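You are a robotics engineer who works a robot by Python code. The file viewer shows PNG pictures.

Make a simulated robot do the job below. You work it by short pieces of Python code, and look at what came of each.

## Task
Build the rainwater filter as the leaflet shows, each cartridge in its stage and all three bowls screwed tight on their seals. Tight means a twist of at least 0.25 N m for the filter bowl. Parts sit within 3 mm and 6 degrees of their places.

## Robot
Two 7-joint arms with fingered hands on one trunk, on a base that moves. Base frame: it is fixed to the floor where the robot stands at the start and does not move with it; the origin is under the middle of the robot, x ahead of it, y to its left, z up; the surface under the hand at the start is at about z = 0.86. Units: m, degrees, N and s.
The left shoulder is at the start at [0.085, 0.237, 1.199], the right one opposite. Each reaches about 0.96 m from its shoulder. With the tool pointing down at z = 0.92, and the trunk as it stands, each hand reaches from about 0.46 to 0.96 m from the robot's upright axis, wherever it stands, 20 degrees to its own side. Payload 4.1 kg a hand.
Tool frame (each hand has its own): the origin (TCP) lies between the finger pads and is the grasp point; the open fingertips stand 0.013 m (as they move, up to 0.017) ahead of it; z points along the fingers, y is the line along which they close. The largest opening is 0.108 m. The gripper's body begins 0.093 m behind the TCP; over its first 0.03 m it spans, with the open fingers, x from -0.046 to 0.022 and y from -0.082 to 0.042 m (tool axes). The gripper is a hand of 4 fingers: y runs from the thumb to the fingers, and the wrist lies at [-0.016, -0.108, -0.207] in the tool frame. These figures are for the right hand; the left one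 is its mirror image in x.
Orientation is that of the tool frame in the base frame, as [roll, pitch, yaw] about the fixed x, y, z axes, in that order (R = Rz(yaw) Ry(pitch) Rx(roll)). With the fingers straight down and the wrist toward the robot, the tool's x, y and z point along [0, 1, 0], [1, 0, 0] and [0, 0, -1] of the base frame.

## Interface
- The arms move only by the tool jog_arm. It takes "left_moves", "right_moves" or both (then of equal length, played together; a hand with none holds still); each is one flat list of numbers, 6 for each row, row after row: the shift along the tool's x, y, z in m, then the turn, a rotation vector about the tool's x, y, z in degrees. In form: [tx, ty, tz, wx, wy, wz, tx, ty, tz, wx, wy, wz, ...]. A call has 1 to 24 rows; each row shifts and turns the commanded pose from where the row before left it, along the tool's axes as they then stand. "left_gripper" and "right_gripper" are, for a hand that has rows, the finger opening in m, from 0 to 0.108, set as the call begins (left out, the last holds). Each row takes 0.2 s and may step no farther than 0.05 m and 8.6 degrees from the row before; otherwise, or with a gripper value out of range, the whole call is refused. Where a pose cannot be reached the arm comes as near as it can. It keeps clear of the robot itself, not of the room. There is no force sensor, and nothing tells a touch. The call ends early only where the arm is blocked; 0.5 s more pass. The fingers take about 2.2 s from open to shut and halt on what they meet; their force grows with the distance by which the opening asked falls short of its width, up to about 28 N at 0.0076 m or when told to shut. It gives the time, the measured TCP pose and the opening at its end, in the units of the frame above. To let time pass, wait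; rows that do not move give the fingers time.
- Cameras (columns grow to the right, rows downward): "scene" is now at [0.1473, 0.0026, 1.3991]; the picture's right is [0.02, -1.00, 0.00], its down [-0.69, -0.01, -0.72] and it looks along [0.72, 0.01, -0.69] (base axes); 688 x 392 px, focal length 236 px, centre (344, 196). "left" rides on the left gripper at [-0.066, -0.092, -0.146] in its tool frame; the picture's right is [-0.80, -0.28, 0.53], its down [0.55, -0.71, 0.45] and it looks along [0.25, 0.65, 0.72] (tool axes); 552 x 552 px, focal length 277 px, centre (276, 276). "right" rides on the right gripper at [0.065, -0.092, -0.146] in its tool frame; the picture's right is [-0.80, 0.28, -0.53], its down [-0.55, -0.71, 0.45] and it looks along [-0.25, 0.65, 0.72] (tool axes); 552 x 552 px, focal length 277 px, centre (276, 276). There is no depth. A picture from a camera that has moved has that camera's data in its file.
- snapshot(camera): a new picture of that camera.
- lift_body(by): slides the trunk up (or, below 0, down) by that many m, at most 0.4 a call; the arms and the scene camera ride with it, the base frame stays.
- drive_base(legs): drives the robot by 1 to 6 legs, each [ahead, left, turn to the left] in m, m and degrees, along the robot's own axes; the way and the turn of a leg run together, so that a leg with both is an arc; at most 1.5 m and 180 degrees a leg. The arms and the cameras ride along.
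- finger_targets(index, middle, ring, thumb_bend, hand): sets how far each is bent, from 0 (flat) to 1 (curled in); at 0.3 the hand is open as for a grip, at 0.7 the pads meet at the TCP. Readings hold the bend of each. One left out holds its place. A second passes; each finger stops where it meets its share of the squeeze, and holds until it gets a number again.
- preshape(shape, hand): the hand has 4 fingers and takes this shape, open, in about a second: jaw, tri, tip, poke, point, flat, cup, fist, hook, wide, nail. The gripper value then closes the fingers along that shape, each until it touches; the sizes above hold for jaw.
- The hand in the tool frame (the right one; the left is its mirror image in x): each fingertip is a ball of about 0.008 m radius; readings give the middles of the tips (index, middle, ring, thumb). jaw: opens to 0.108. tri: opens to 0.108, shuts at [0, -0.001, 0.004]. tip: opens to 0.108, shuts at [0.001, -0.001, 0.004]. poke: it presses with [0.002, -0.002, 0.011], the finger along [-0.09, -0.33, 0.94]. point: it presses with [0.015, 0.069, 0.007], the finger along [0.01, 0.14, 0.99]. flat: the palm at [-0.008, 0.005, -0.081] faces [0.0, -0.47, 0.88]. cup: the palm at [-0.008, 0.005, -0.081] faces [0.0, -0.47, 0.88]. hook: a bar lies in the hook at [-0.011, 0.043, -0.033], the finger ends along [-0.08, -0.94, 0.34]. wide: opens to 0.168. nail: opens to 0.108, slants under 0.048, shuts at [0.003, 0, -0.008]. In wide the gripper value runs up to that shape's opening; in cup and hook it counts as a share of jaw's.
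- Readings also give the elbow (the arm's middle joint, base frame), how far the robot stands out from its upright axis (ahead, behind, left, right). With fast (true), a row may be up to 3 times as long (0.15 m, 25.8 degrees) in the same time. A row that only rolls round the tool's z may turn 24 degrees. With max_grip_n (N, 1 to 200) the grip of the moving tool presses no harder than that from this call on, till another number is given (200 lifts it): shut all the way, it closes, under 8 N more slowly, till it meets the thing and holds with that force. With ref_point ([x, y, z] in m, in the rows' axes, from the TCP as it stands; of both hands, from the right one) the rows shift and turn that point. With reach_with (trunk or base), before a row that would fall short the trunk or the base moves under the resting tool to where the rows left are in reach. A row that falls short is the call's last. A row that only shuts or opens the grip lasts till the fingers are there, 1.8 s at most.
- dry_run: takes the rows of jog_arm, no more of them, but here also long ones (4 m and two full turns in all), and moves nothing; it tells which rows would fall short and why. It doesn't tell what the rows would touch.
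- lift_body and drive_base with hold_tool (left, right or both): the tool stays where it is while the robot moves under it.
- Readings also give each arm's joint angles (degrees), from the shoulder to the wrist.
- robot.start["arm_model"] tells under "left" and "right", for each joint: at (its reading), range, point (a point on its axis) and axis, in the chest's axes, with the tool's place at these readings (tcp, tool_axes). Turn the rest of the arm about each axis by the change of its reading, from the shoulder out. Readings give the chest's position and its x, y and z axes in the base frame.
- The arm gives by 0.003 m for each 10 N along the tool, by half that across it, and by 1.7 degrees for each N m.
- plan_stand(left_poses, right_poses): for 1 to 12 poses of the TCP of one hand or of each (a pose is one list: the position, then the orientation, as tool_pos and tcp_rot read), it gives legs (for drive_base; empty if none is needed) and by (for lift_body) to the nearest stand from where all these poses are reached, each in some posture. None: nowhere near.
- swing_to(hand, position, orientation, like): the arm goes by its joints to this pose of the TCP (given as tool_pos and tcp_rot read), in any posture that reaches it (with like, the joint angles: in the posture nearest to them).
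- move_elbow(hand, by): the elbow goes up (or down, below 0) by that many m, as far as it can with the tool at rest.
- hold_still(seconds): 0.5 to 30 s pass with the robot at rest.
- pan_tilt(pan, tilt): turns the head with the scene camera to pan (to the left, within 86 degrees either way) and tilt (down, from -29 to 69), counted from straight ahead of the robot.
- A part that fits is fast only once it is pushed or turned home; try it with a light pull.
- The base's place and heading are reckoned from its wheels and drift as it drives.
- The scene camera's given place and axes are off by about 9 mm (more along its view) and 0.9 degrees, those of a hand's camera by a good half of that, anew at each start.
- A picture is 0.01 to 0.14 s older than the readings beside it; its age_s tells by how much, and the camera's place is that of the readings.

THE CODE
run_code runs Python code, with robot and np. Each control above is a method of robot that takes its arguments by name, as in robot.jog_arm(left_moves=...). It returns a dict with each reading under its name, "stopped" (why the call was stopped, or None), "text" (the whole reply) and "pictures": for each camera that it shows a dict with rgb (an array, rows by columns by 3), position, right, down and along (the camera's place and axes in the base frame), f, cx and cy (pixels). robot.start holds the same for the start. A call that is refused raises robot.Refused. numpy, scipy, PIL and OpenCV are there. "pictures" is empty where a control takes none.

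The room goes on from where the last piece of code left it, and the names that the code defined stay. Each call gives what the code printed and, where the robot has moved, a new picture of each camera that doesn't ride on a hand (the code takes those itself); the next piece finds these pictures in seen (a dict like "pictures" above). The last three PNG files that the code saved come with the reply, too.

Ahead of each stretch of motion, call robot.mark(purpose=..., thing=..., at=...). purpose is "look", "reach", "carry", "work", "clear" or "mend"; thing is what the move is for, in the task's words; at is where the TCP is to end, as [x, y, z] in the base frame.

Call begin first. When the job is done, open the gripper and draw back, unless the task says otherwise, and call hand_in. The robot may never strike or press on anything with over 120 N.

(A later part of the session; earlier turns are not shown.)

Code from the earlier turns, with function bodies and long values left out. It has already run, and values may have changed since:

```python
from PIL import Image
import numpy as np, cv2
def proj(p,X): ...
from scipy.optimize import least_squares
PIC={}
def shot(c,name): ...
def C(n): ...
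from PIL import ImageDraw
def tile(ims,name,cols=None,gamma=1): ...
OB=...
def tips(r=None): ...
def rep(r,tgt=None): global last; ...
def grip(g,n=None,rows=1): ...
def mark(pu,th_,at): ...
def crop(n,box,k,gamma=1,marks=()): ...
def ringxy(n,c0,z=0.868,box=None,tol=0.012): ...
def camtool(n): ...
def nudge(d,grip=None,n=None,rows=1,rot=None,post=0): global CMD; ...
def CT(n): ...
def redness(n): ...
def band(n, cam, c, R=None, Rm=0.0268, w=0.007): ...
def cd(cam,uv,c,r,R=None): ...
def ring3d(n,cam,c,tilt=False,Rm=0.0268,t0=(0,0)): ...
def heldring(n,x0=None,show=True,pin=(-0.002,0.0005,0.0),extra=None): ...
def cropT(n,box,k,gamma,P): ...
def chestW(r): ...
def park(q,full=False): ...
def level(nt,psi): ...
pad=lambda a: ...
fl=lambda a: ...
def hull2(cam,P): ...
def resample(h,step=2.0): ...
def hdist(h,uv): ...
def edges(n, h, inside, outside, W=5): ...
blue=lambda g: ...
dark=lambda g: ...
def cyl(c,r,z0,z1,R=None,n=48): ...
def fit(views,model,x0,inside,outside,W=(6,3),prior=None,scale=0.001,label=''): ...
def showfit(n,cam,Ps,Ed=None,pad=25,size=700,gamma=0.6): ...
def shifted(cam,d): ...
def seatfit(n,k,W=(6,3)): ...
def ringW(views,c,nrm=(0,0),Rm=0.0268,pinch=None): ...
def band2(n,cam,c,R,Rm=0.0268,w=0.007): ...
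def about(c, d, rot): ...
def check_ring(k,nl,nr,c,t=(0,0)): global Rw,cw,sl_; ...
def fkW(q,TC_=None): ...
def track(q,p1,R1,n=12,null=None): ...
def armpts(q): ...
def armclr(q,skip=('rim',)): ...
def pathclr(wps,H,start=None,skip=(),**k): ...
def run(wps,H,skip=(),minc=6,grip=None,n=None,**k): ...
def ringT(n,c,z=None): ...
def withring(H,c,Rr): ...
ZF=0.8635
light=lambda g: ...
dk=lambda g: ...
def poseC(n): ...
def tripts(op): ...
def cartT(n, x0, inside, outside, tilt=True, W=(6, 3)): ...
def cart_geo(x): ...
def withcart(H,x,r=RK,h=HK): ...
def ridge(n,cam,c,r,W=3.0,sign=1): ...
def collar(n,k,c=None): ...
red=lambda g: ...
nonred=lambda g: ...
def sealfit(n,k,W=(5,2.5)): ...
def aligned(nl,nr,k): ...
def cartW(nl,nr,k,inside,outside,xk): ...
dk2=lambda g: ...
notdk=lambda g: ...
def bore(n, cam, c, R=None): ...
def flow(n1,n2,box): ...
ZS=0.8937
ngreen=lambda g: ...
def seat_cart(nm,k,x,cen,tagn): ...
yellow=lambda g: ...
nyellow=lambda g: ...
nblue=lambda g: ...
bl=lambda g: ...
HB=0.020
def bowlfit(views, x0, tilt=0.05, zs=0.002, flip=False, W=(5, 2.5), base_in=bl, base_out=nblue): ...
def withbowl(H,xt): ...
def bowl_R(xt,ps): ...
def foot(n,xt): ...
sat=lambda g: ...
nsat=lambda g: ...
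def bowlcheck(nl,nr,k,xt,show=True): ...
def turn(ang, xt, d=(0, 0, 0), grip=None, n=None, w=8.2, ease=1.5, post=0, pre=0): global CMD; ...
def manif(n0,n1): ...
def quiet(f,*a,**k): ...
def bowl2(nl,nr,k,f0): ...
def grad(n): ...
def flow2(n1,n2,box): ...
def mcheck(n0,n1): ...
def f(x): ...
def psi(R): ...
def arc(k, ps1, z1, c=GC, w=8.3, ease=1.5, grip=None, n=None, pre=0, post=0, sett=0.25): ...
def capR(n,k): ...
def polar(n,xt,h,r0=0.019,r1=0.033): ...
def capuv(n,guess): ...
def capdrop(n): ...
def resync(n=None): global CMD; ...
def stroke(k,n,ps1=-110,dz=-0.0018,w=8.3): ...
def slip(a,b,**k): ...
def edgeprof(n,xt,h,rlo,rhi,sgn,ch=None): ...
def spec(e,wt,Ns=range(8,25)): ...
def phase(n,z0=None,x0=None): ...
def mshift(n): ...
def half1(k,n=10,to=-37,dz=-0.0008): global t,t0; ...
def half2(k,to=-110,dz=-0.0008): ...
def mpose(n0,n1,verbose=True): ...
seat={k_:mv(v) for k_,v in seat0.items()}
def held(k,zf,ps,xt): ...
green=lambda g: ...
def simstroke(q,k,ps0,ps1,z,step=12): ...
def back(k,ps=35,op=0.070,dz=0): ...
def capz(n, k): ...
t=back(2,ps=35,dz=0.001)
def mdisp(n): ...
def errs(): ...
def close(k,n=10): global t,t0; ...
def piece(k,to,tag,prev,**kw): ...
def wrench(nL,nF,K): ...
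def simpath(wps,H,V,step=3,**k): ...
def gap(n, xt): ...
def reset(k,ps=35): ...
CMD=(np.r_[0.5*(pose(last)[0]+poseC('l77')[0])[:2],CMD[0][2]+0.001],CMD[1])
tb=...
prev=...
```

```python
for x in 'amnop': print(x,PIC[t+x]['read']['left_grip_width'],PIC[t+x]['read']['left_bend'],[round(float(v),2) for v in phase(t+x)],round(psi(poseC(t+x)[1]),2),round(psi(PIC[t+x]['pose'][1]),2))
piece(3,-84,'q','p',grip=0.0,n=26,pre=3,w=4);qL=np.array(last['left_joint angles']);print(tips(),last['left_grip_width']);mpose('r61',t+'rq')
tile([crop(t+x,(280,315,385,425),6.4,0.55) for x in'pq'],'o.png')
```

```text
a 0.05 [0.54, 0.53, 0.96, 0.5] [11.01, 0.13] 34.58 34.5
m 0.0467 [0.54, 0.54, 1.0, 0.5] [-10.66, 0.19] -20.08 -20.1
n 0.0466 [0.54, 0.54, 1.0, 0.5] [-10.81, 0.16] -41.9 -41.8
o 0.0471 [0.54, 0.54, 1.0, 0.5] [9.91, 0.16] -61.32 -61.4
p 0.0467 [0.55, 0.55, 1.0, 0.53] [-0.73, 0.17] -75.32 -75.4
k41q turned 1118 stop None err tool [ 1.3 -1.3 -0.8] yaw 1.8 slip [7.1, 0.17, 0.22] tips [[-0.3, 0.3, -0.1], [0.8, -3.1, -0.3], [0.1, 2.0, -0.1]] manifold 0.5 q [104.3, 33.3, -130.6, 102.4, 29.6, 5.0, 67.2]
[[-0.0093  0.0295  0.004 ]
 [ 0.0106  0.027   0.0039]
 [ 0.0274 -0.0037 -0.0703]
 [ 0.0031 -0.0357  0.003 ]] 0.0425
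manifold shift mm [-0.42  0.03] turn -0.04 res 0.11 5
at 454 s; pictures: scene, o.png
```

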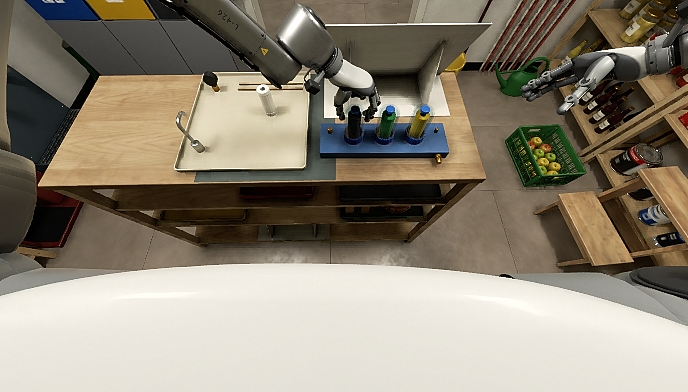

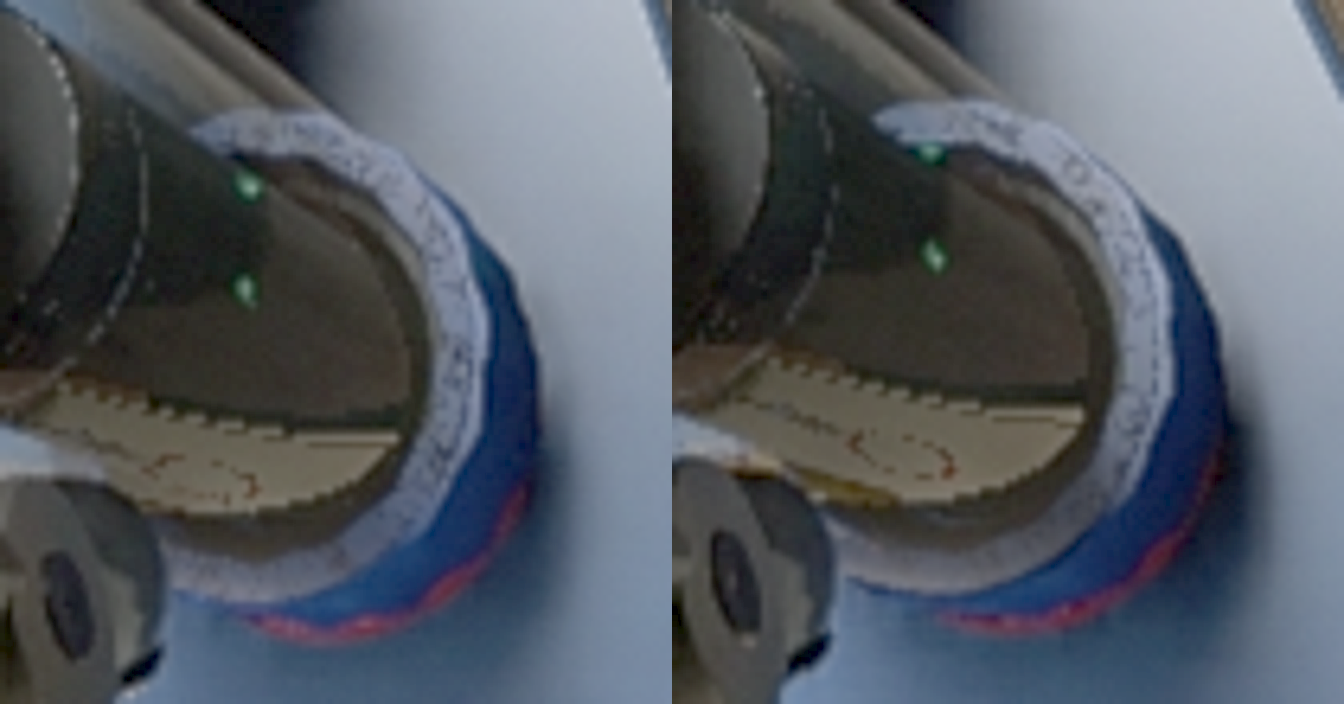

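```python
mark('clear','bowl',CMD[0]+[0,0,0.07])
grip(0.070);shot('left','l78');shot('right','r78');print(errs());mv=mpose('r61','r78')
for K in ([300,300,150,150,34,34,34],[1000,1000,500,500,100,100,100],[1000,1000,500,500,100,100,34],[600,600,600,300,60,60,60]):
    print(K)
    for a_,b_ in (('k13b','l60'),('k27q','l68'),(t+'q','l78')): wrench(a_,b_,np.array(K,float))
def pol(n,z0):
    xt_,_=quiet(bowlfit,[(n,CT(n))],np.array([-0.001,-0.003,z0,0,0]),flip=True,base_in=sat,base_out=nsat,W=(5,3,2),zs=0.0005,tilt=0.005)
    im=polar(n,xt_,HB,0.019,0.034).crop((230,0,640,90)).resize((1230,135),Image.BICUBIC).point(lambda v:int(255*(v/255)**0.6));ImageDraw.Draw(im).text((2,2),'%s psi %.1f'%(n,psi(PIC[n]['pose'][1])),fill='yellow');return im
tile([pol(t+x,0.081) for x in 'amnopq']+[pol('l78',0.081)],'o1.png',cols=1)
tile([pol(n,0.079) for n in ('k12c','k13a','k13m','k13b','l60')],'o2.png',cols=1)
```

```text
t 456.2 stop None p [ 0.5759 -0.0408  0.9798] rpy [-179.7    0.2    6.4] grip 0.0688 q [104.5, 33.0, -131.2, 101.9, 29.3, 6.5, 66.7] elb [0.459 0.287 1.42 ] err [-1.   2.3  0.3] [0.28 0.23 0.4 ]
[[-0.0082  0.042   0.0037]
 [ 0.0101  0.0401  0.0047]
 [ 0.0275 -0.0073 -0.0597]
 [ 0.0046 -0.0429  0.0032]] [0.44, 0.46, 0.95, 0.44]
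(array([-0.8, -2.4, -0.3]), 0.4)
manifold shift mm [-0.18 -0.14] turn -0.05 res 0.3 5
[300, 300, 150, 150, 34, 34, 34]
k13b dq [ 0.   0.2  0.1 -0.1 -0.4 -0.6  0.4] fk d tool [ 4.9  0.9 -1.7] rot tool [-0.19  0.49 -0.7 ] | F [ 1.1  0.1 -1.7] tz 0.2 +- [0.19 0.82 0.76 0.05] res [ 0.16  0.04  0.06 -0.24  0.3   0.12 -0.17]
k27q dq [ 0.3  0.5  0.4  0.6  0.6 -1.3  0.2] fk d tool [ 4.2 -0.3 -4.2] rot tool [-0.09  0.64 -1.36] | F [2.2 1.5 2.1] tz 0.31 +- [0.26 0.43 0.51 0.04] res [-0.38 -0.57 -0.33 -0.83  0.06  0.3   0.08]
k41q dq [-0.2  0.3  0.6  0.5  0.3 -1.5  0.5] fk d tool [ 1.1  0.8 -0.9] rot tool [-0.02  0.16 -1.35] | F [2.  3.4 3.5] tz 0.38 +- [0.25 0.73 0.75 0.04] res [ 0.05 -0.43 -0.56 -0.87  0.33  0.54 -0.09]
[1000, 1000, 500, 500, 100, 100, 100]
k13b dq [ 0.   0.2  0.1 -0.1 -0.4 -0.6  0.4] fk d tool [ 4.9  0.9 -1.7] rot tool [-0.19  0.49 -0.7 ] | F [ 3.6  1.  -5.3] tz 0.63 +- [0.59 2.67 2.52 0.14] res [ 0.16  0.03  0.07 -0.24  0.26  0.1  -0.16]
k27q dq [ 0.3  0.5  0.4  0.6  0.6 -1.3  0.2] fk d tool [ 4.2 -0.3 -4.2] rot tool [-0.09  0.64 -1.36] | F [6.8 4.5 6.3] tz 0.9 +- [0.78 1.42 1.65 0.13] res [-0.38 -0.57 -0.34 -0.81  0.06  0.26  0.06]
k41q dq [-0.2  0.3  0.6  0.5  0.3 -1.5  0.5] fk d tool [ 1.1  0.8 -0.9] rot tool [-0.02  0.16 -1.35] | F [ 6.4 11.  11.4] tz 1.1 +- [0.77 2.43 2.48 0.12] res [ 0.06 -0.43 -0.56 -0.85  0.33  0.48 -0.12]
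[1000, 1000, 500, 500, 100, 100, 34]
k13b dq [ 0.   0.2  0.1 -0.1 -0.4 -0.6  0.4] fk d tool [ 4.9  0.9 -1.7] rot tool [-0.19  0.49 -0.7 ] | F [ 4.  -0.2 -5.6] tz 0.39 +- [0.54 2.6  2.52 0.06] res [ 0.16  0.04  0.04 -0.21  0.23  0.1  -0.04]
k27q dq [ 0.3  0.5  0.4  0.6  0.6 -1.3  0.2] fk d tool [ 4.2 -0.3 -4.2] rot tool [-0.09  0.64 -1.36] | F [8.1 5.2 6.5] tz 0.56 +- [0.62 1.39 1.65 0.06] res [-0.35 -0.59 -0.28 -0.85  0.    0.25  0.04]
k41q dq [-0.2  0.3  0.6  0.5  0.3 -1.5  0.5] fk d tool [ 1.1  0.8 -0.9] rot tool [-0.02  0.16 -1.35] | F [ 7.7 11.8 12.2] tz 0.7 +- [0.69 2.42 2.47 0.06] res [ 0.07 -0.45 -0.55 -0.9   0.16  0.45  0.01]
[600, 600, 600, 300, 60, 60, 60]
k13b dq [ 0.   0.2  0.1 -0.1 -0.4 -0.6  0.4] fk d tool [ 4.9  0.9 -1.7] rot tool [-0.19  0.49 -0.7 ] | F [ 2.1 -0.1 -4.4] tz 0.41 +- [0.36 1.68 1.75 0.09] res [ 0.2   0.05  0.02 -0.23  0.24  0.12 -0.13]
k27q dq [ 0.3  0.5  0.4  0.6  0.6 -1.3  0.2] fk d tool [ 4.2 -0.3 -4.2] rot tool [-0.09  0.64 -1.36] | F [3.4 1.2 3.4] tz 0.61 +- [0.52 1.   1.   0.08] res [-0.38 -0.5  -0.43 -0.81 -0.02  0.23  0.12]
k41q dq [-0.2  0.3  0.6  0.5  0.3 -1.5  0.5] fk d tool [ 1.1  0.8 -0.9] rot tool [-0.02  0.16 -1.35] | F [2.2 0.2 6. ] tz 0.7 +- [0.54 1.81 1.5  0.07] res [-0.04 -0.28 -0.83 -0.69  0.26  0.39 -0.1 ]
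at 456 s; pictures: scene, o1.png, o2.png
```

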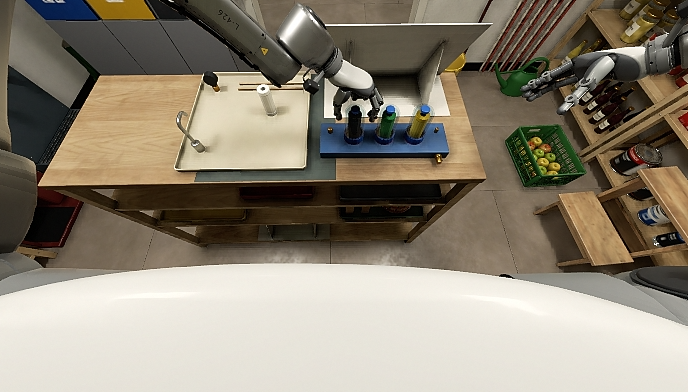

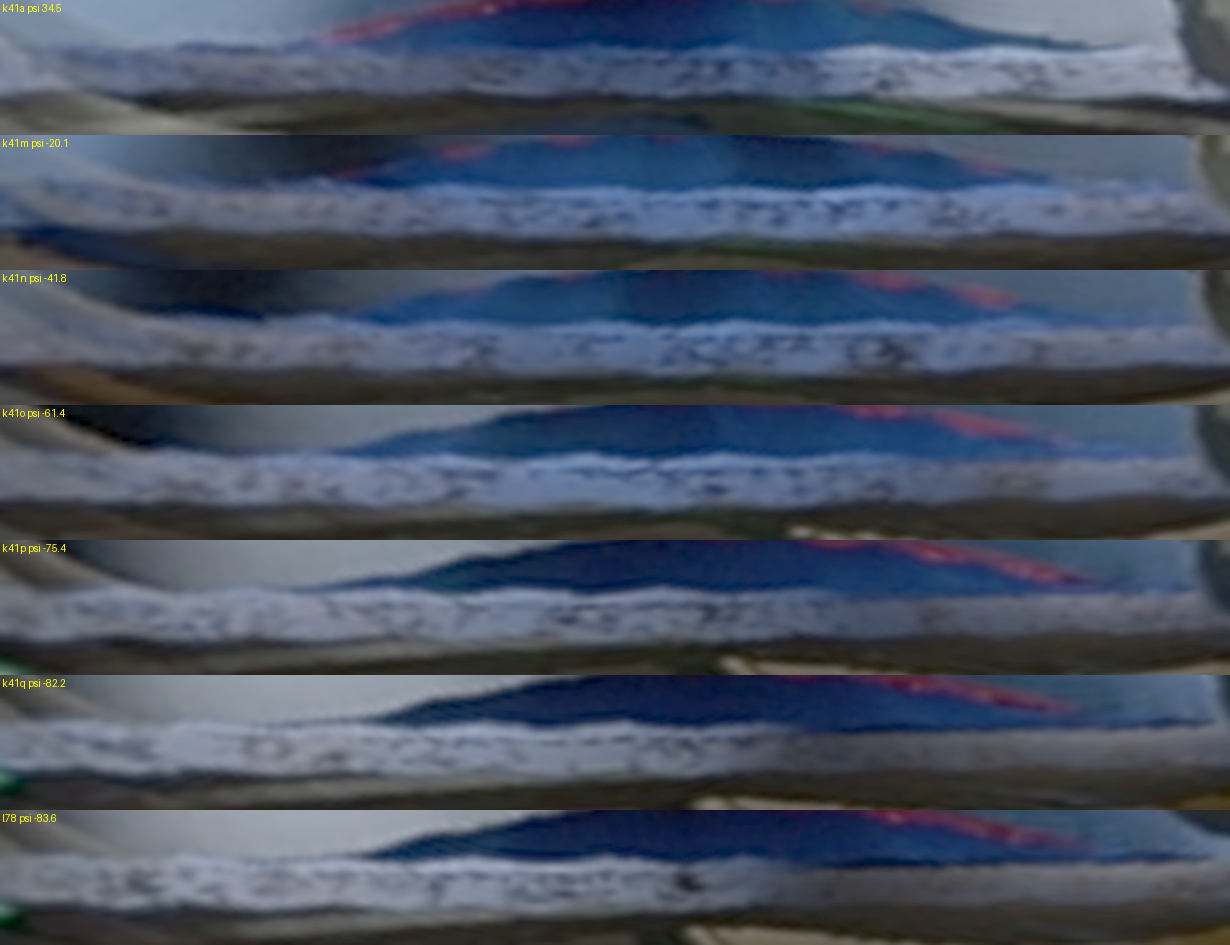

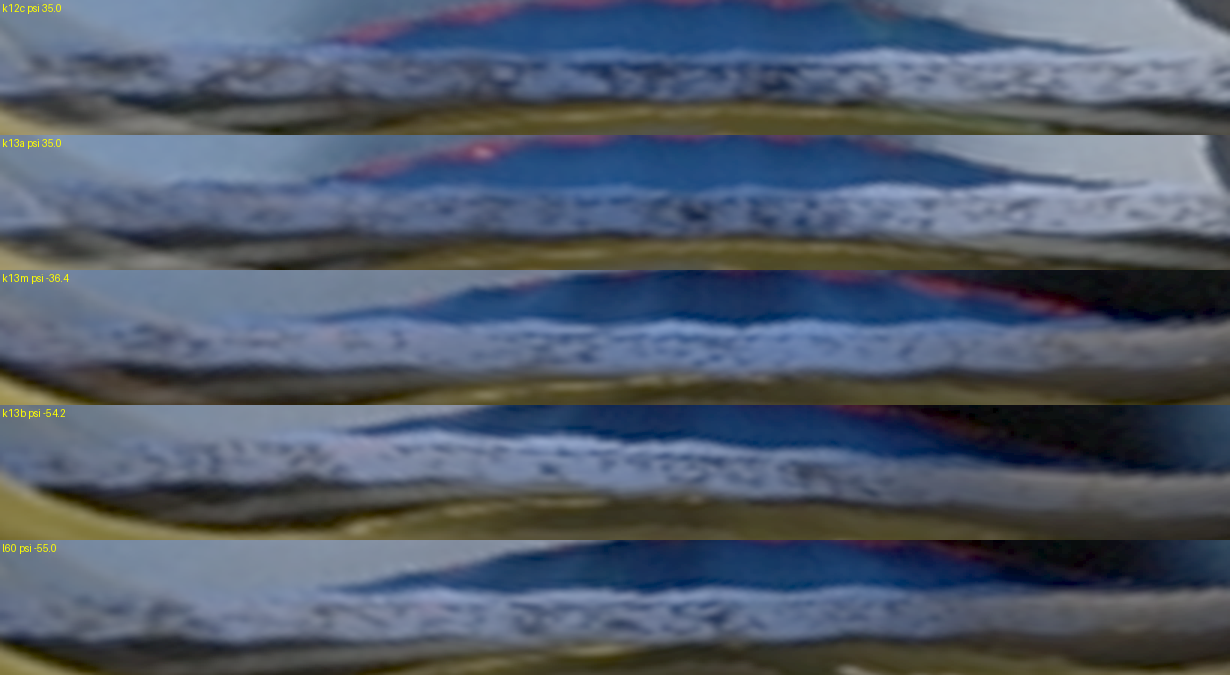

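```python
print([n for n in PIC if not n.startswith('k')])
OB['Cc']=(*seat[3],0.028,1.012)
def around(n,P,half,k,gamma=0.6,marks=()):
    u,v=proj(C(n),np.atleast_2d(np.array(P,float)))[0];b=(int(u-half),int(v-half),int(u-half)+2*half,int(v-half)+2*half);im=crop(n,b,k,gamma,marks);ImageDraw.Draw(im).text((3,3),'%s %s'%(n,b),fill='red');return im
G0=[0.790,0.432,0.900]
tile([around(n,G0,36,6) for n in ('l70','l71','l72','l61','l62','l24')],'o1.png',cols=3)
```

```text
['s7', 'l7', 'r7', 'S0', 'L0', 'R0', 'L1', 'R1', 'S2', 'l8', 'r8', 'l9', 'l9b', 's9', 'r9', 'l9c', 'l10', 'l11', 'l11b', 'l12', 'l13', 'l14', 'l14b', 'l15', 'r15', 'l16', 'r16', 'l17', 'r17', 'l18', 'r18', 'l19', 'l20', 'l21', 'r21', 'l22', 'r22', 'l23', 'r23', 'l24', 'l25', 'l26', 'l27', 'r27', 'l28', 'r28', 'l29', 'r29', 'l30', 'l31', 'l32', 'l33', 'r33', 'l34', 'r34', 'l35', 'r35', 'l36', 'r36', 'l37', 'r37', 'l38', 'r38', 'l39', 'l40', 'l41', 'r41', 'ga', 'gb', 'gr', 'l42', 'r42', 'l43', 'l44', 'l45', 'r45', 'ya', 'yb', 'yr', 'l46', 'r46', 'l47', 'l48', 'l49', 'r49', 'l50', 'r50', 'l51', 'r51', 'l52', 'r52', 'l53', 'r53', 'l54', 'r54', 'l60', 'r60', 'l61', 'r61', 's61', 'l62', 'l63', 'l64', 'r64', 'l65', 'r65', 'l66', 'r66', 'l67', 'r67', 'l68', 'r68', 'l70', 'r70', 's70', 'l71', 'l72', 'l73', 'r73', 'l74', 'r74', 'l75', 'r75', 'l76', 'r76', 'l77', 'r77', 'l78', 'r78']
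at 456 s; pictures: o1.png
```

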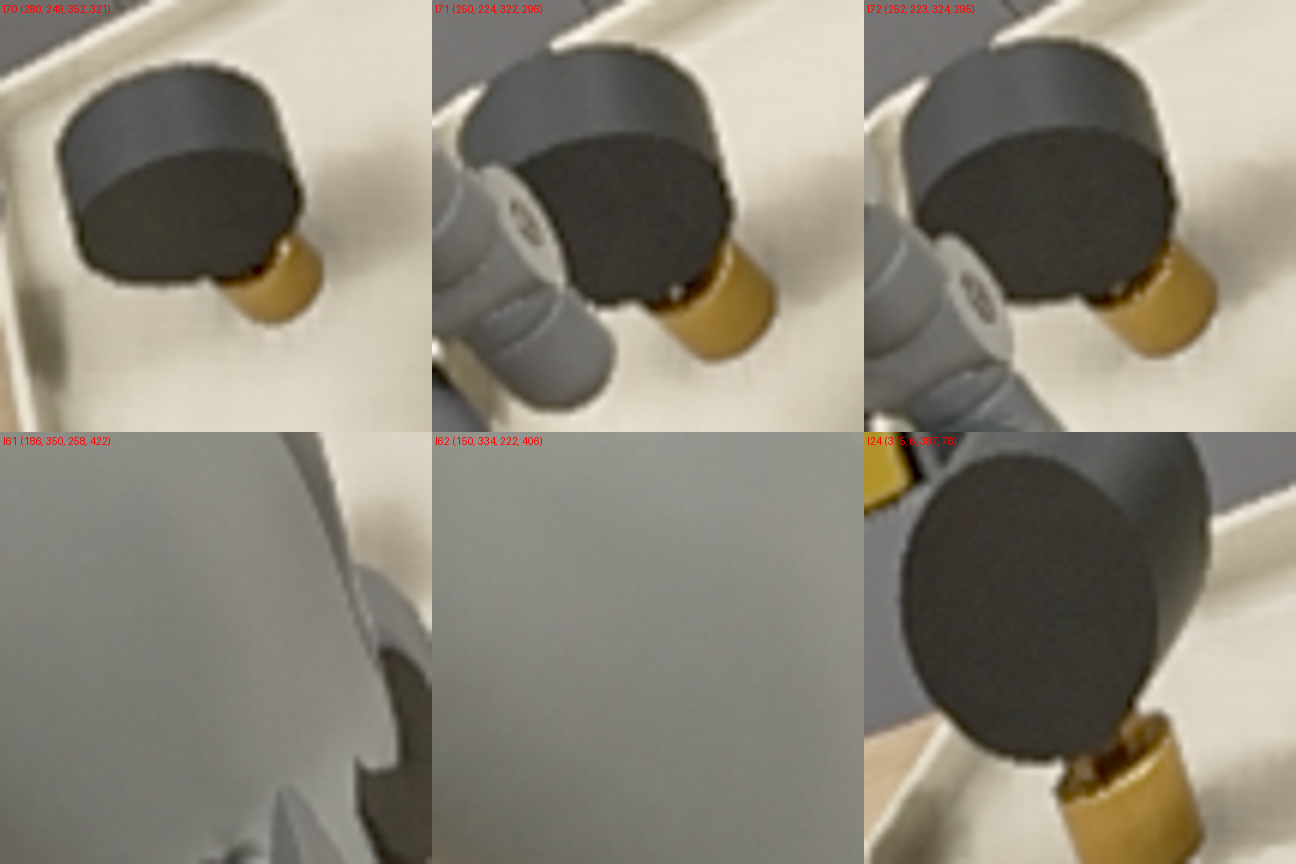

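```python
for n in ('S0','L0','R0','L1','R1','S2'): print(n,PIC[n]['rgb'].shape,list(PIC[n].keys()))
tile([Image.fromarray(PIC[n]['rgb']) for n in ('S0','L0','R0','L1','R1','S2')],'o1.png',cols=3)
```

```text
S0 (392, 688, 3) ['position', 'right', 'down', 'along', 'f', 'cx', 'cy', 'age_s', 'rgb', 'cam']
L0 (552, 552, 3) ['position', 'right', 'down', 'along', 'f', 'cx', 'cy', 'age_s', 'rgb', 'cam']
R0 (552, 552, 3) ['position', 'right', 'down', 'along', 'f', 'cx', 'cy', 'age_s', 'rgb', 'cam']
L1 (552, 552, 3) ['position', 'right', 'down', 'along', 'f', 'cx', 'cy', 'age_s', 'rgb', 'cam']
R1 (552, 552, 3) ['position', 'right', 'down', 'along', 'f', 'cx', 'cy', 'age_s', 'rgb', 'cam']
S2 (392, 688, 3) ['position', 'right', 'down', 'along', 'f', 'cx', 'cy', 'age_s', 'rgb', 'cam']
at 456 s; pictures: none, as the robot has not moved
```

```python
tile([Image.fromarray(PIC[n]['rgb']) for n in ('L0','R0','L1','R1')],'o1.png',cols=2)
tile([Image.fromarray(PIC[n]['rgb']) for n in ('S0','S2')],'o2.png',cols=2)
```

```text
at 456 s; pictures: o1.png, o2.png
```

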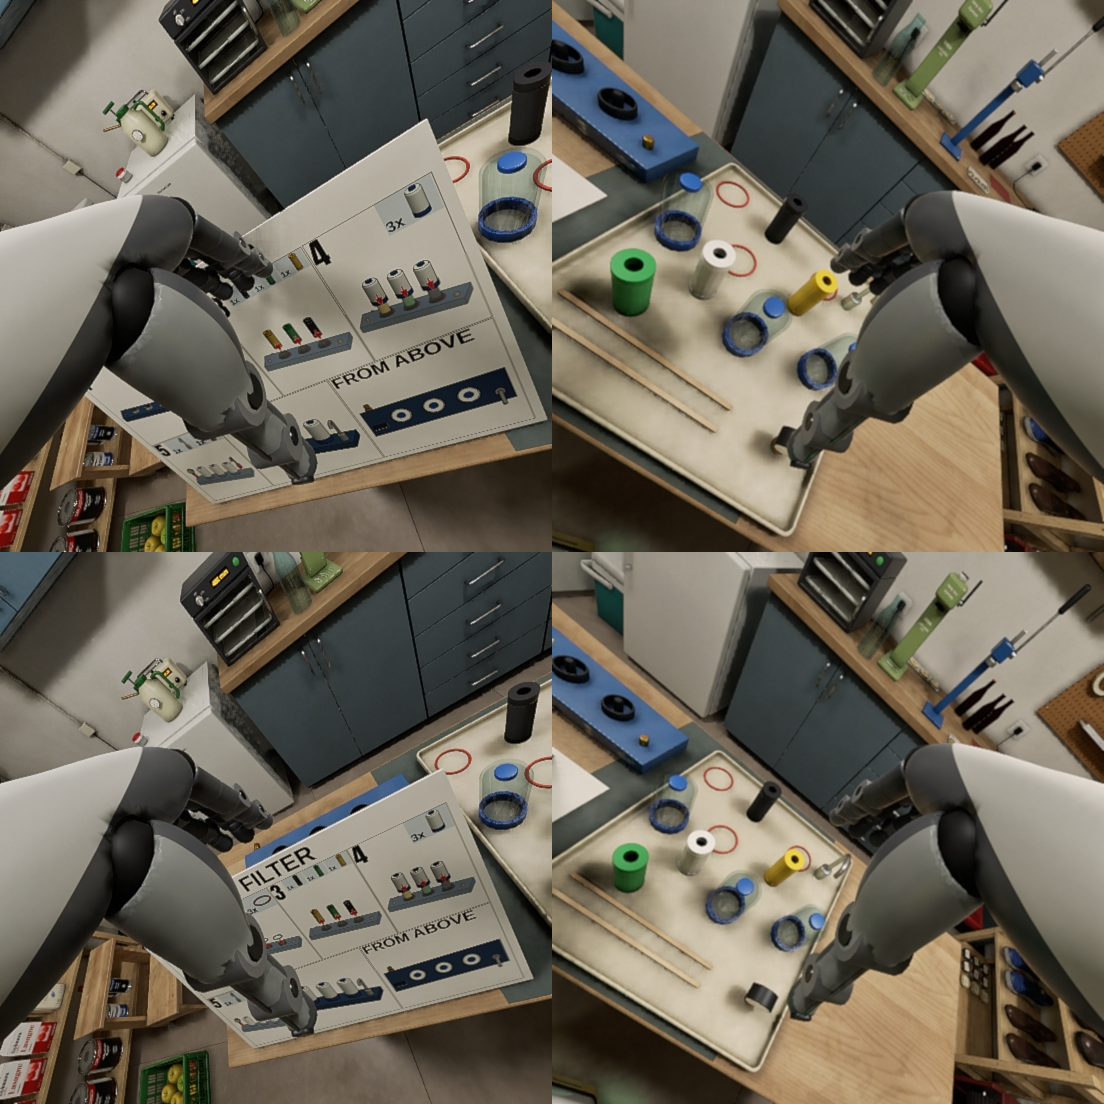

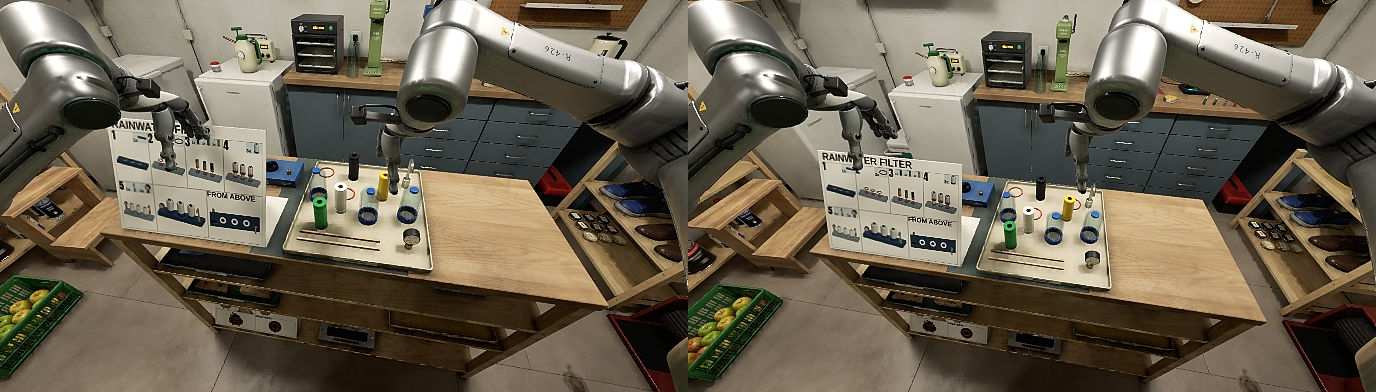

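```python
crop('L0',(350,355,530,445),7.5,0.7).save('o1.png');crop('L1',(375,375,520,450),9,0.7).save('o2.png');tile([crop('L1',(285,410,395,470),6,0.7),crop('L0',(150,430,270,505),5,0.7)],'o3.png')
```

```text
at 456 s; pictures: o1.png, o2.png, o3.png
```

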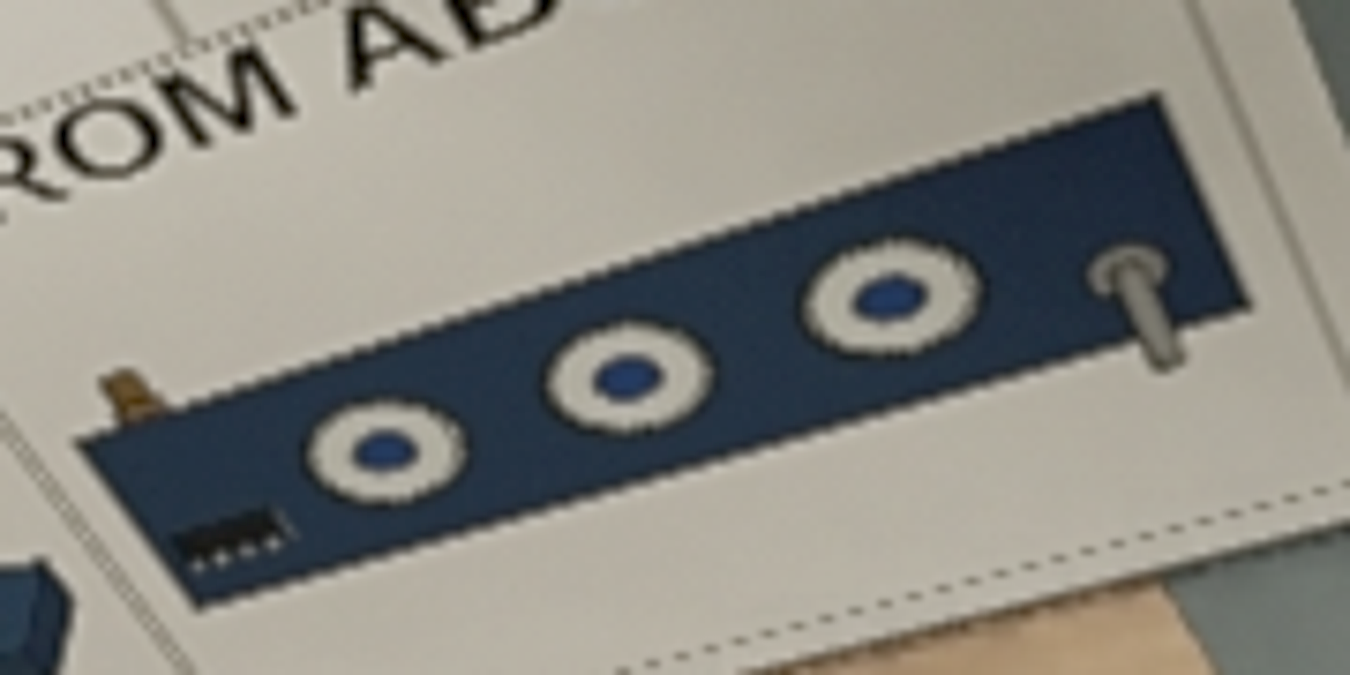

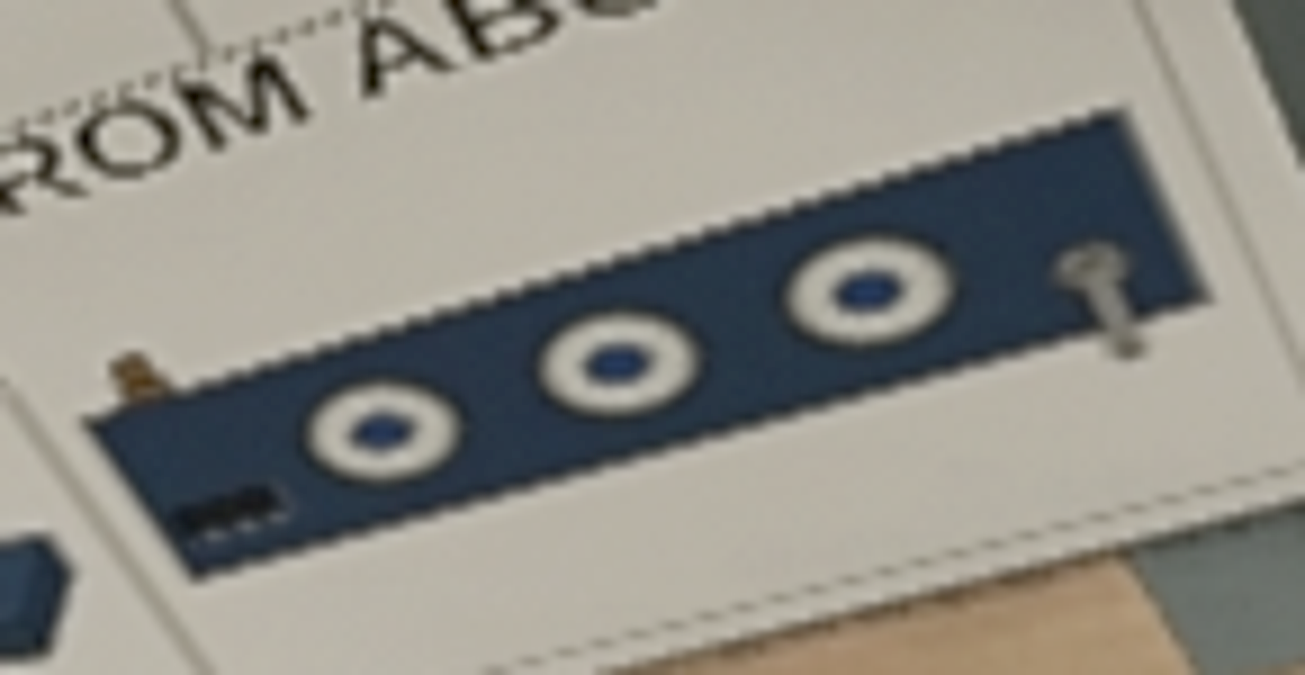

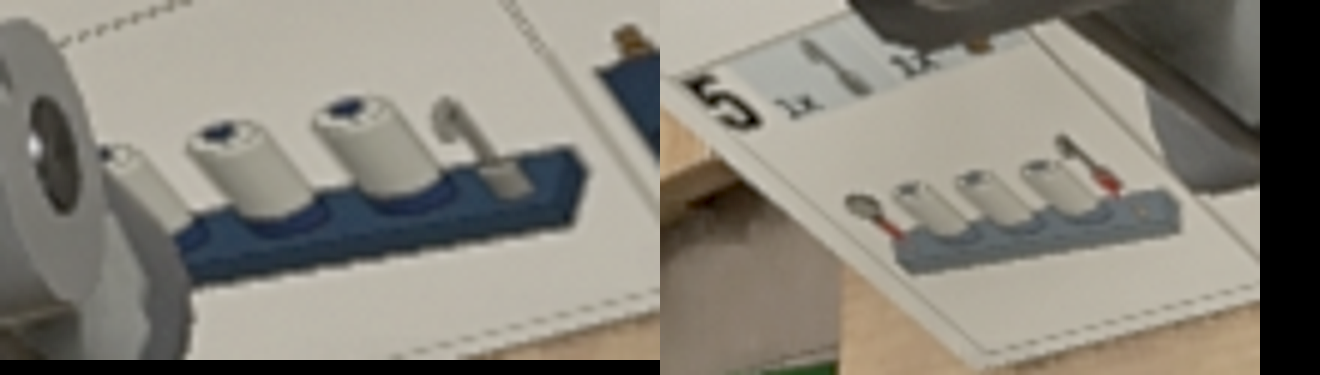

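```python
def disc(c,yaw,r,t0,t1,N=48):
    n=np.array([np.cos(yaw),np.sin(yaw),0]);u=np.array([-n[1],n[0],0]);a=np.linspace(0,2*np.pi,N,endpoint=False)
    ring=np.outer(np.cos(a),u)*r+np.outer(np.sin(a),[0,0,1])*r;return np.vstack([c+ring+n*t0,c+ring+n*t1])
for n in ('l7','l24','l25','l26','l30','l31','l32','l42','l43','l44','l46','l61'):
    print(n,proj(C(n),np.array([G0])).round(),PIC[n]['pose'][0].round(3))
```

```text
l7 [[291. 324.]] [0.59  0.333 1.214]
l24 [[351.  42.]] [0.526 0.351 0.882]
l25 [[344.  24.]] [0.526 0.349 0.865]
l26 [[352.  50.]] [0.526 0.349 0.888]
l30 [[148. 326.]] [0.532 0.247 1.001]
l31 [[114. 314.]] [0.534 0.246 0.946]
l32 [[143. 324.]] [0.532 0.246 0.993]
l42 [[214. 297.]] [0.615 0.355 0.993]
l43 [[190. 286.]] [0.617 0.353 0.95 ]
l44 [[214. 301.]] [0.615 0.351 0.993]
l46 [[133. 377.]] [0.658 0.153 1.005]
l61 [[222. 387.]] [0.719 0.316 1.004]
at 456 s; pictures: none, as the robot has not moved
```

```python
gdark=lambda g:(g.max(1)<75)&(g.max(1)-g.min(1)<22)
glight=lambda g:(g.mean(1)>110)&(g[:,2]>g[:,0]*0.68)
brass=lambda g:(g[:,0]>g[:,2]*1.7+5)&(g[:,0]>45)
nbrass=lambda g:(g[:,0]<g[:,2]*1.5)&(g.mean(1)>60)
GV=['l70','l71','l72','l24','l25','l26','l7']
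def gparts(x):  # x,y,yaw,rd,tb,tf,zc,rs,hs
    c=np.array([x[0],x[1],ZF+x[6]]);return disc(c,x[2],x[3],x[4],x[5]),cyl(x[:2],x[7],ZF,ZF+x[8])
x=np.r_[0.791,0.432,0.0,0.0225,-0.010,0.010,0.05,0.009,0.02,np.zeros(3*len(GV))]
for w in (8,5,3,2):
    Ed=[]
    for i,n in enumerate(GV):
        cam=shifted(C(n),x[9+3*i:12+3*i]);d_,s_=gparts(x);Ed.append((edges(n,hull2(cam,d_),gdark,glight,w),edges(n,hull2(cam,s_),brass,nbrass,w)))
    def f(x):
        r=[x[9:]/0.001,[(x[4]+x[5])/0.004]]
        for i,n in enumerate(GV):
            cam=shifted(C(n),x[9+3*i:12+3*i]) if False else dict(C(n),position=C(n)['position']+x[9+3*i:12+3*i])
            for P,e in zip(gparts(x),Ed[i]):
                if len(e): r.append(hdist(hull2(cam,P),e))
        return np.concatenate(r)
    s=least_squares(f,x,x_scale=np.r_[.001,.001,.02,np.full(len(x)-3,.001)],loss='cauchy',f_scale=0.5);x=s.x
print(x[:9].round(4),np.degrees(x[2]),x[9:].reshape(-1,3).round(4),[(len(a),len(b)) for a,b in Ed],np.median(abs(s.fun)))
xg=x[:9].copy()
tile([showfit(n,dict(C(n),position=C(n)['position']+x[9+3*i:12+3*i]),gparts(x),np.vstack(Ed[i]),pad=8,size=350) for i,n in enumerate(GV)],'o1.png',cols=4)
```

```text
[ 0.7947  0.436   0.0378  0.0205 -0.01    0.0095  0.0449  0.0097  0.0175] 2.166037504864006 [[-0.0006  0.0015 -0.0007]
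 [ 0.     -0.0003 -0.0001]
 [-0.0002  0.0013 -0.0003]
 [ 0.0001 -0.0001  0.0001]
 [-0.0001 -0.0001 -0.0001]
 [ 0.0004 -0.0001  0.0003]
 [ 0.0001  0.0007  0.0005]] [(53, 17), (40, 23), (50, 23), (29, 38), (26, 40), (28, 37), (31, 11)] 0.10141250571870228
at 456 s; pictures: o1.png
```

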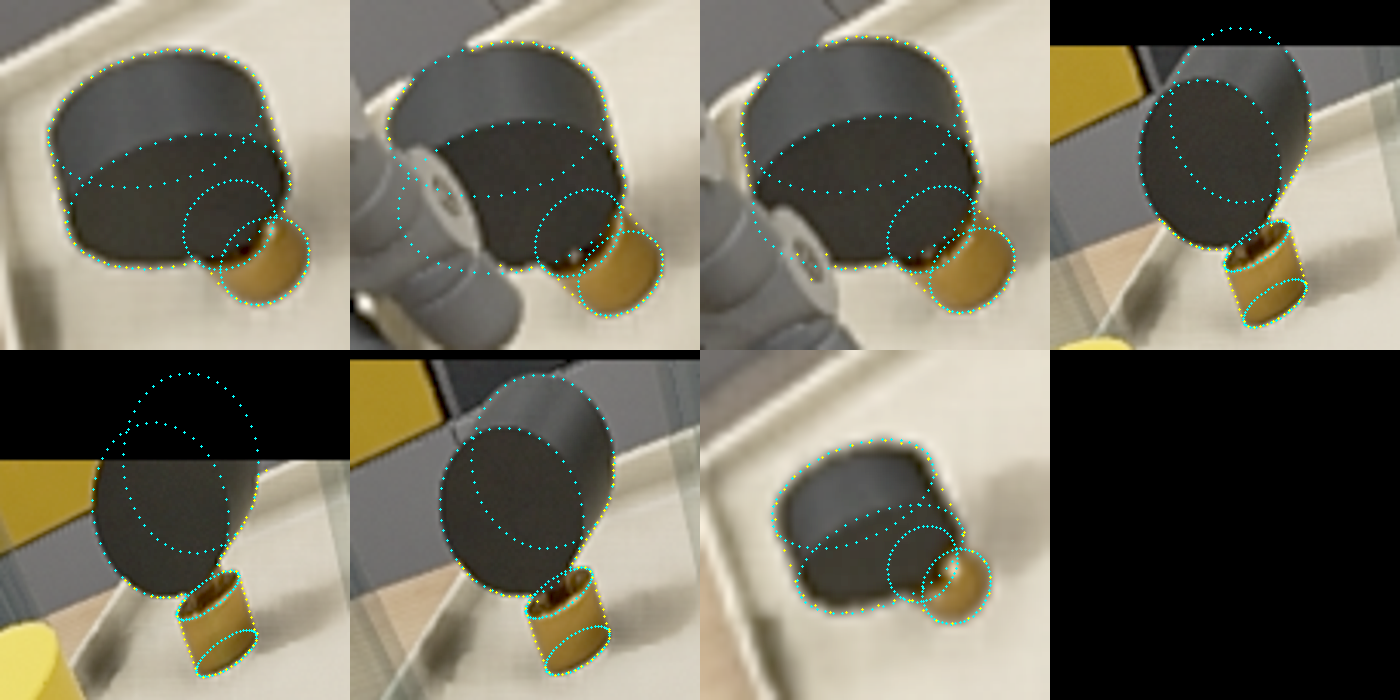

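```python
mv1=mpose('r18','r70');SG=mv1([0.604,-0.285]);ST=mv1([0.592,0.032]);print(SG,ST)
post=[n for n in PIC if PIC[n]['cam']=='left' and PIC[n].get('read') and PIC[n]['read']['time_s']>238]
def vis(P,names):
    out=[]
    for n in names:
        u,v=proj(C(n),np.atleast_2d(P))[0];d=(np.array(P)-C(n)['position'])@C(n)['along']
        if d>0 and 310<u<540 and 12<v<540 or (d>0 and 12<u<540 and 12<v<170) or (d>0 and 12<u<540 and 450<v<540): out.append((n,int(u),int(v),round(d,2)))
    return out
print(vis(np.r_[SG,0.905],post));print(vis(np.r_[ST,0.905],post))
```

```text
manifold shift mm [-2.05 -0.87] turn -0.76 res 0.3 5
[ 0.5999 -0.2862] [0.5921 0.031 ]
[('l60', 323, 291, np.float64(0.26)), ('l64', 495, 298, np.float64(0.28)), ('k27m', 432, 218, np.float64(0.24)), ('k27n', 350, 215, np.float64(0.28)), ('k41m', 498, 132, np.float64(0.23)), ('k41n', 391, 143, np.float64(0.3)), ('k41o', 319, 165, np.float64(0.34))]
[('k27m', 190, 508, np.float64(0.23)), ('l77', 389, 469, np.float64(0.18)), ('k29b', 389, 474, np.float64(0.18)), ('k31b', 389, 476, np.float64(0.18)), ('k33b', 384, 480, np.float64(0.17)), ('k35b', 387, 477, np.float64(0.17)), ('k37b', 385, 476, np.float64(0.17)), ('k39b', 383, 476, np.float64(0.17)), ('k41n', 276, 454, np.float64(0.21)), ('k41o', 300, 474, np.float64(0.2)), ('k41p', 322, 484, np.float64(0.19)), ('k41q', 338, 484, np.float64(0.18)), ('l78', 338, 484, np.float64(0.18))]
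at 456 s; pictures: none, as the robot has not moved
```

```python
tile([around(n,np.r_[SG,0.903],22,7,0.7) for n in ('l60','l64','k27m','k27n','k41m','r70','r78','k13b')],'o1.png',cols=4)
tile([around(n,np.r_[ST,0.903],28,5.5,0.7) for n in ('l77','k39b','k41o','k41p','l78','l73','l30','l8')],'o2.png',cols=4)
```

```text
at 456 s; pictures: o1.png, o2.png
```

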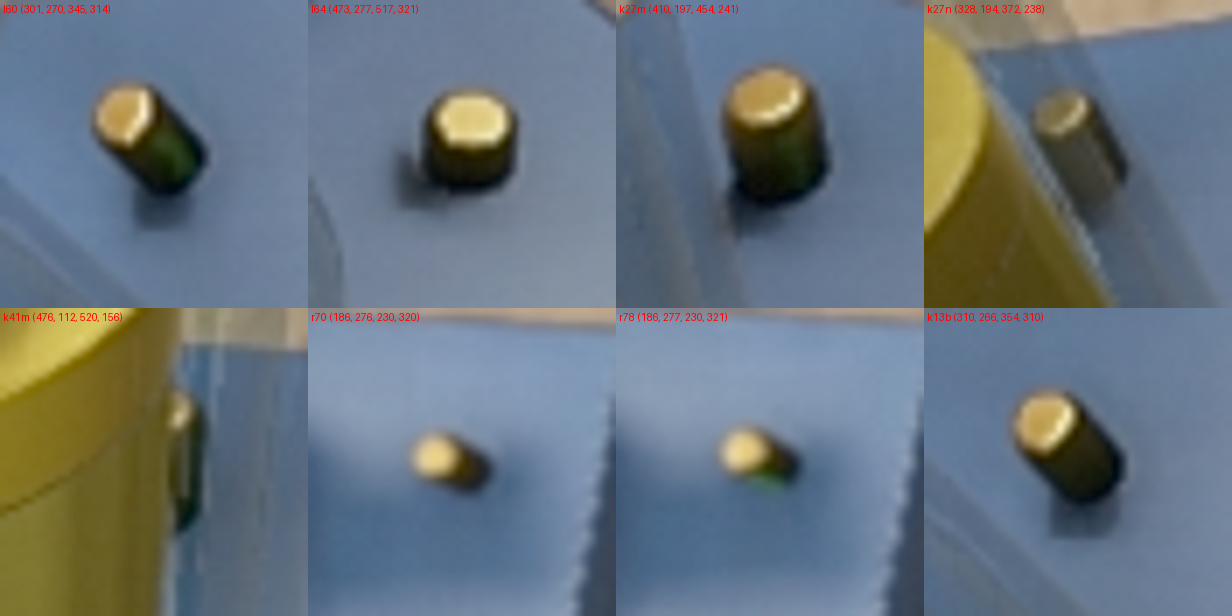

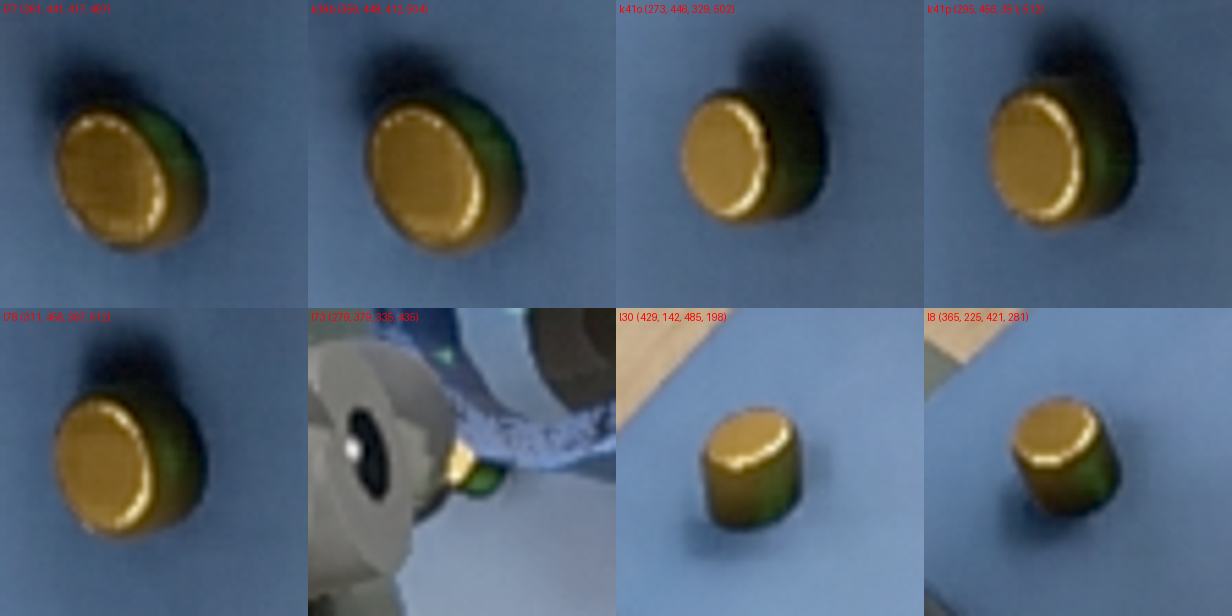

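```python
nb=lambda g:g[:,2]<g[:,0]*1.05+2
mb=lambda g:(g[:,2]>g[:,0]*1.25+3)&(g[:,2]>38)
def multifit(names,parts,x0,classes,Ws=(6,4,2.5),sig=0.001,prior=None,xs=None,size=300,pad=8,cols=4,out='o1.png'):
    m=len(x0);x=np.r_[x0,np.zeros(3*len(names))];cam=lambda x,i:dict(C(names[i]),position=C(names[i])['position']+x[m+3*i:m+3+3*i])
    for w in Ws:
        Ed=[[edges(n,hull2(cam(x,i),P),a,b,w) for P,(a,b) in zip(parts(x[:m]),classes)] for i,n in enumerate(names)]
        def f(x):
            r=[x[m:]/sig*0.5]+([np.ravel(prior(x[:m]))] if prior else []);Ps=parts(x[:m])
            for i,n in enumerate(names):
                c_=cam(x,i)
                for P,e in zip(Ps,Ed[i]):
                    if len(e): r.append(hdist(hull2(c_,P),e))
            return np.concatenate(r)
        s=least_squares(f,x,x_scale=np.r_[xs if xs is not None else np.full(m,.001),np.full(len(x)-m,.001)],loss='cauchy',f_scale=0.5);x=s.x
    print(x[:m].round(4),'shifts',(x[m:].reshape(-1,3)*1000).round(1).tolist(),[[len(e) for e in E_] for E_ in Ed],np.median(abs(s.fun)).round(2))
    if out: tile([showfit(n,cam(x,i),parts(x[:m]),np.vstack(Ed[i]),pad=pad,size=size) for i,n in enumerate(names)],out,cols=cols)
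    return x[:m]
xsg=multifit(['l60','l64','k27m','r70'],lambda x:[cyl(x[:2],x[2],ZS,ZS+x[3])],[*SG,0.0045,0.016],[(nb,mb)])
xst=multifit(['l77','k39b','k41o','k41p','l78','k33b','l30','l8'],lambda x:[cyl(x[:2],x[2],ZS,ZS+x[3])],[*ST,0.007,0.016],[(nb,mb)],out='o2.png')
T0=[0.56,0.425,0.93]
tile([around(n,T0,75,3,0.7) for n in ('l7','l24','l30','l42','l43','l70')],'o3.png',cols=3)
```

```text
[ 0.6021 -0.2891  0.0052  0.0131] shifts [[-0.8, 0.2, -0.4], [0.1, -0.4, 0.3], [-0.1, 0.4, -1.2], [1.3, -8.1, 0.1]] [[24], [23], [26], [16]] 0.14
[0.5956 0.0304 0.0072 0.0138] shifts [[-0.9, 0.4, 0.2], [0.4, 0.2, -0.0], [0.1, -0.8, -0.1], [0.1, 0.0, 0.4], [-0.4, 0.7, -0.2], [1.1, 1.7, -0.1], [-0.1, -1.1, 0.1], [-0.1, -0.7, 0.0]] [[36], [38], [35], [35], [37], [38], [34], [33]] 0.15
at 456 s; pictures: o1.png, o2.png, o3.png
```

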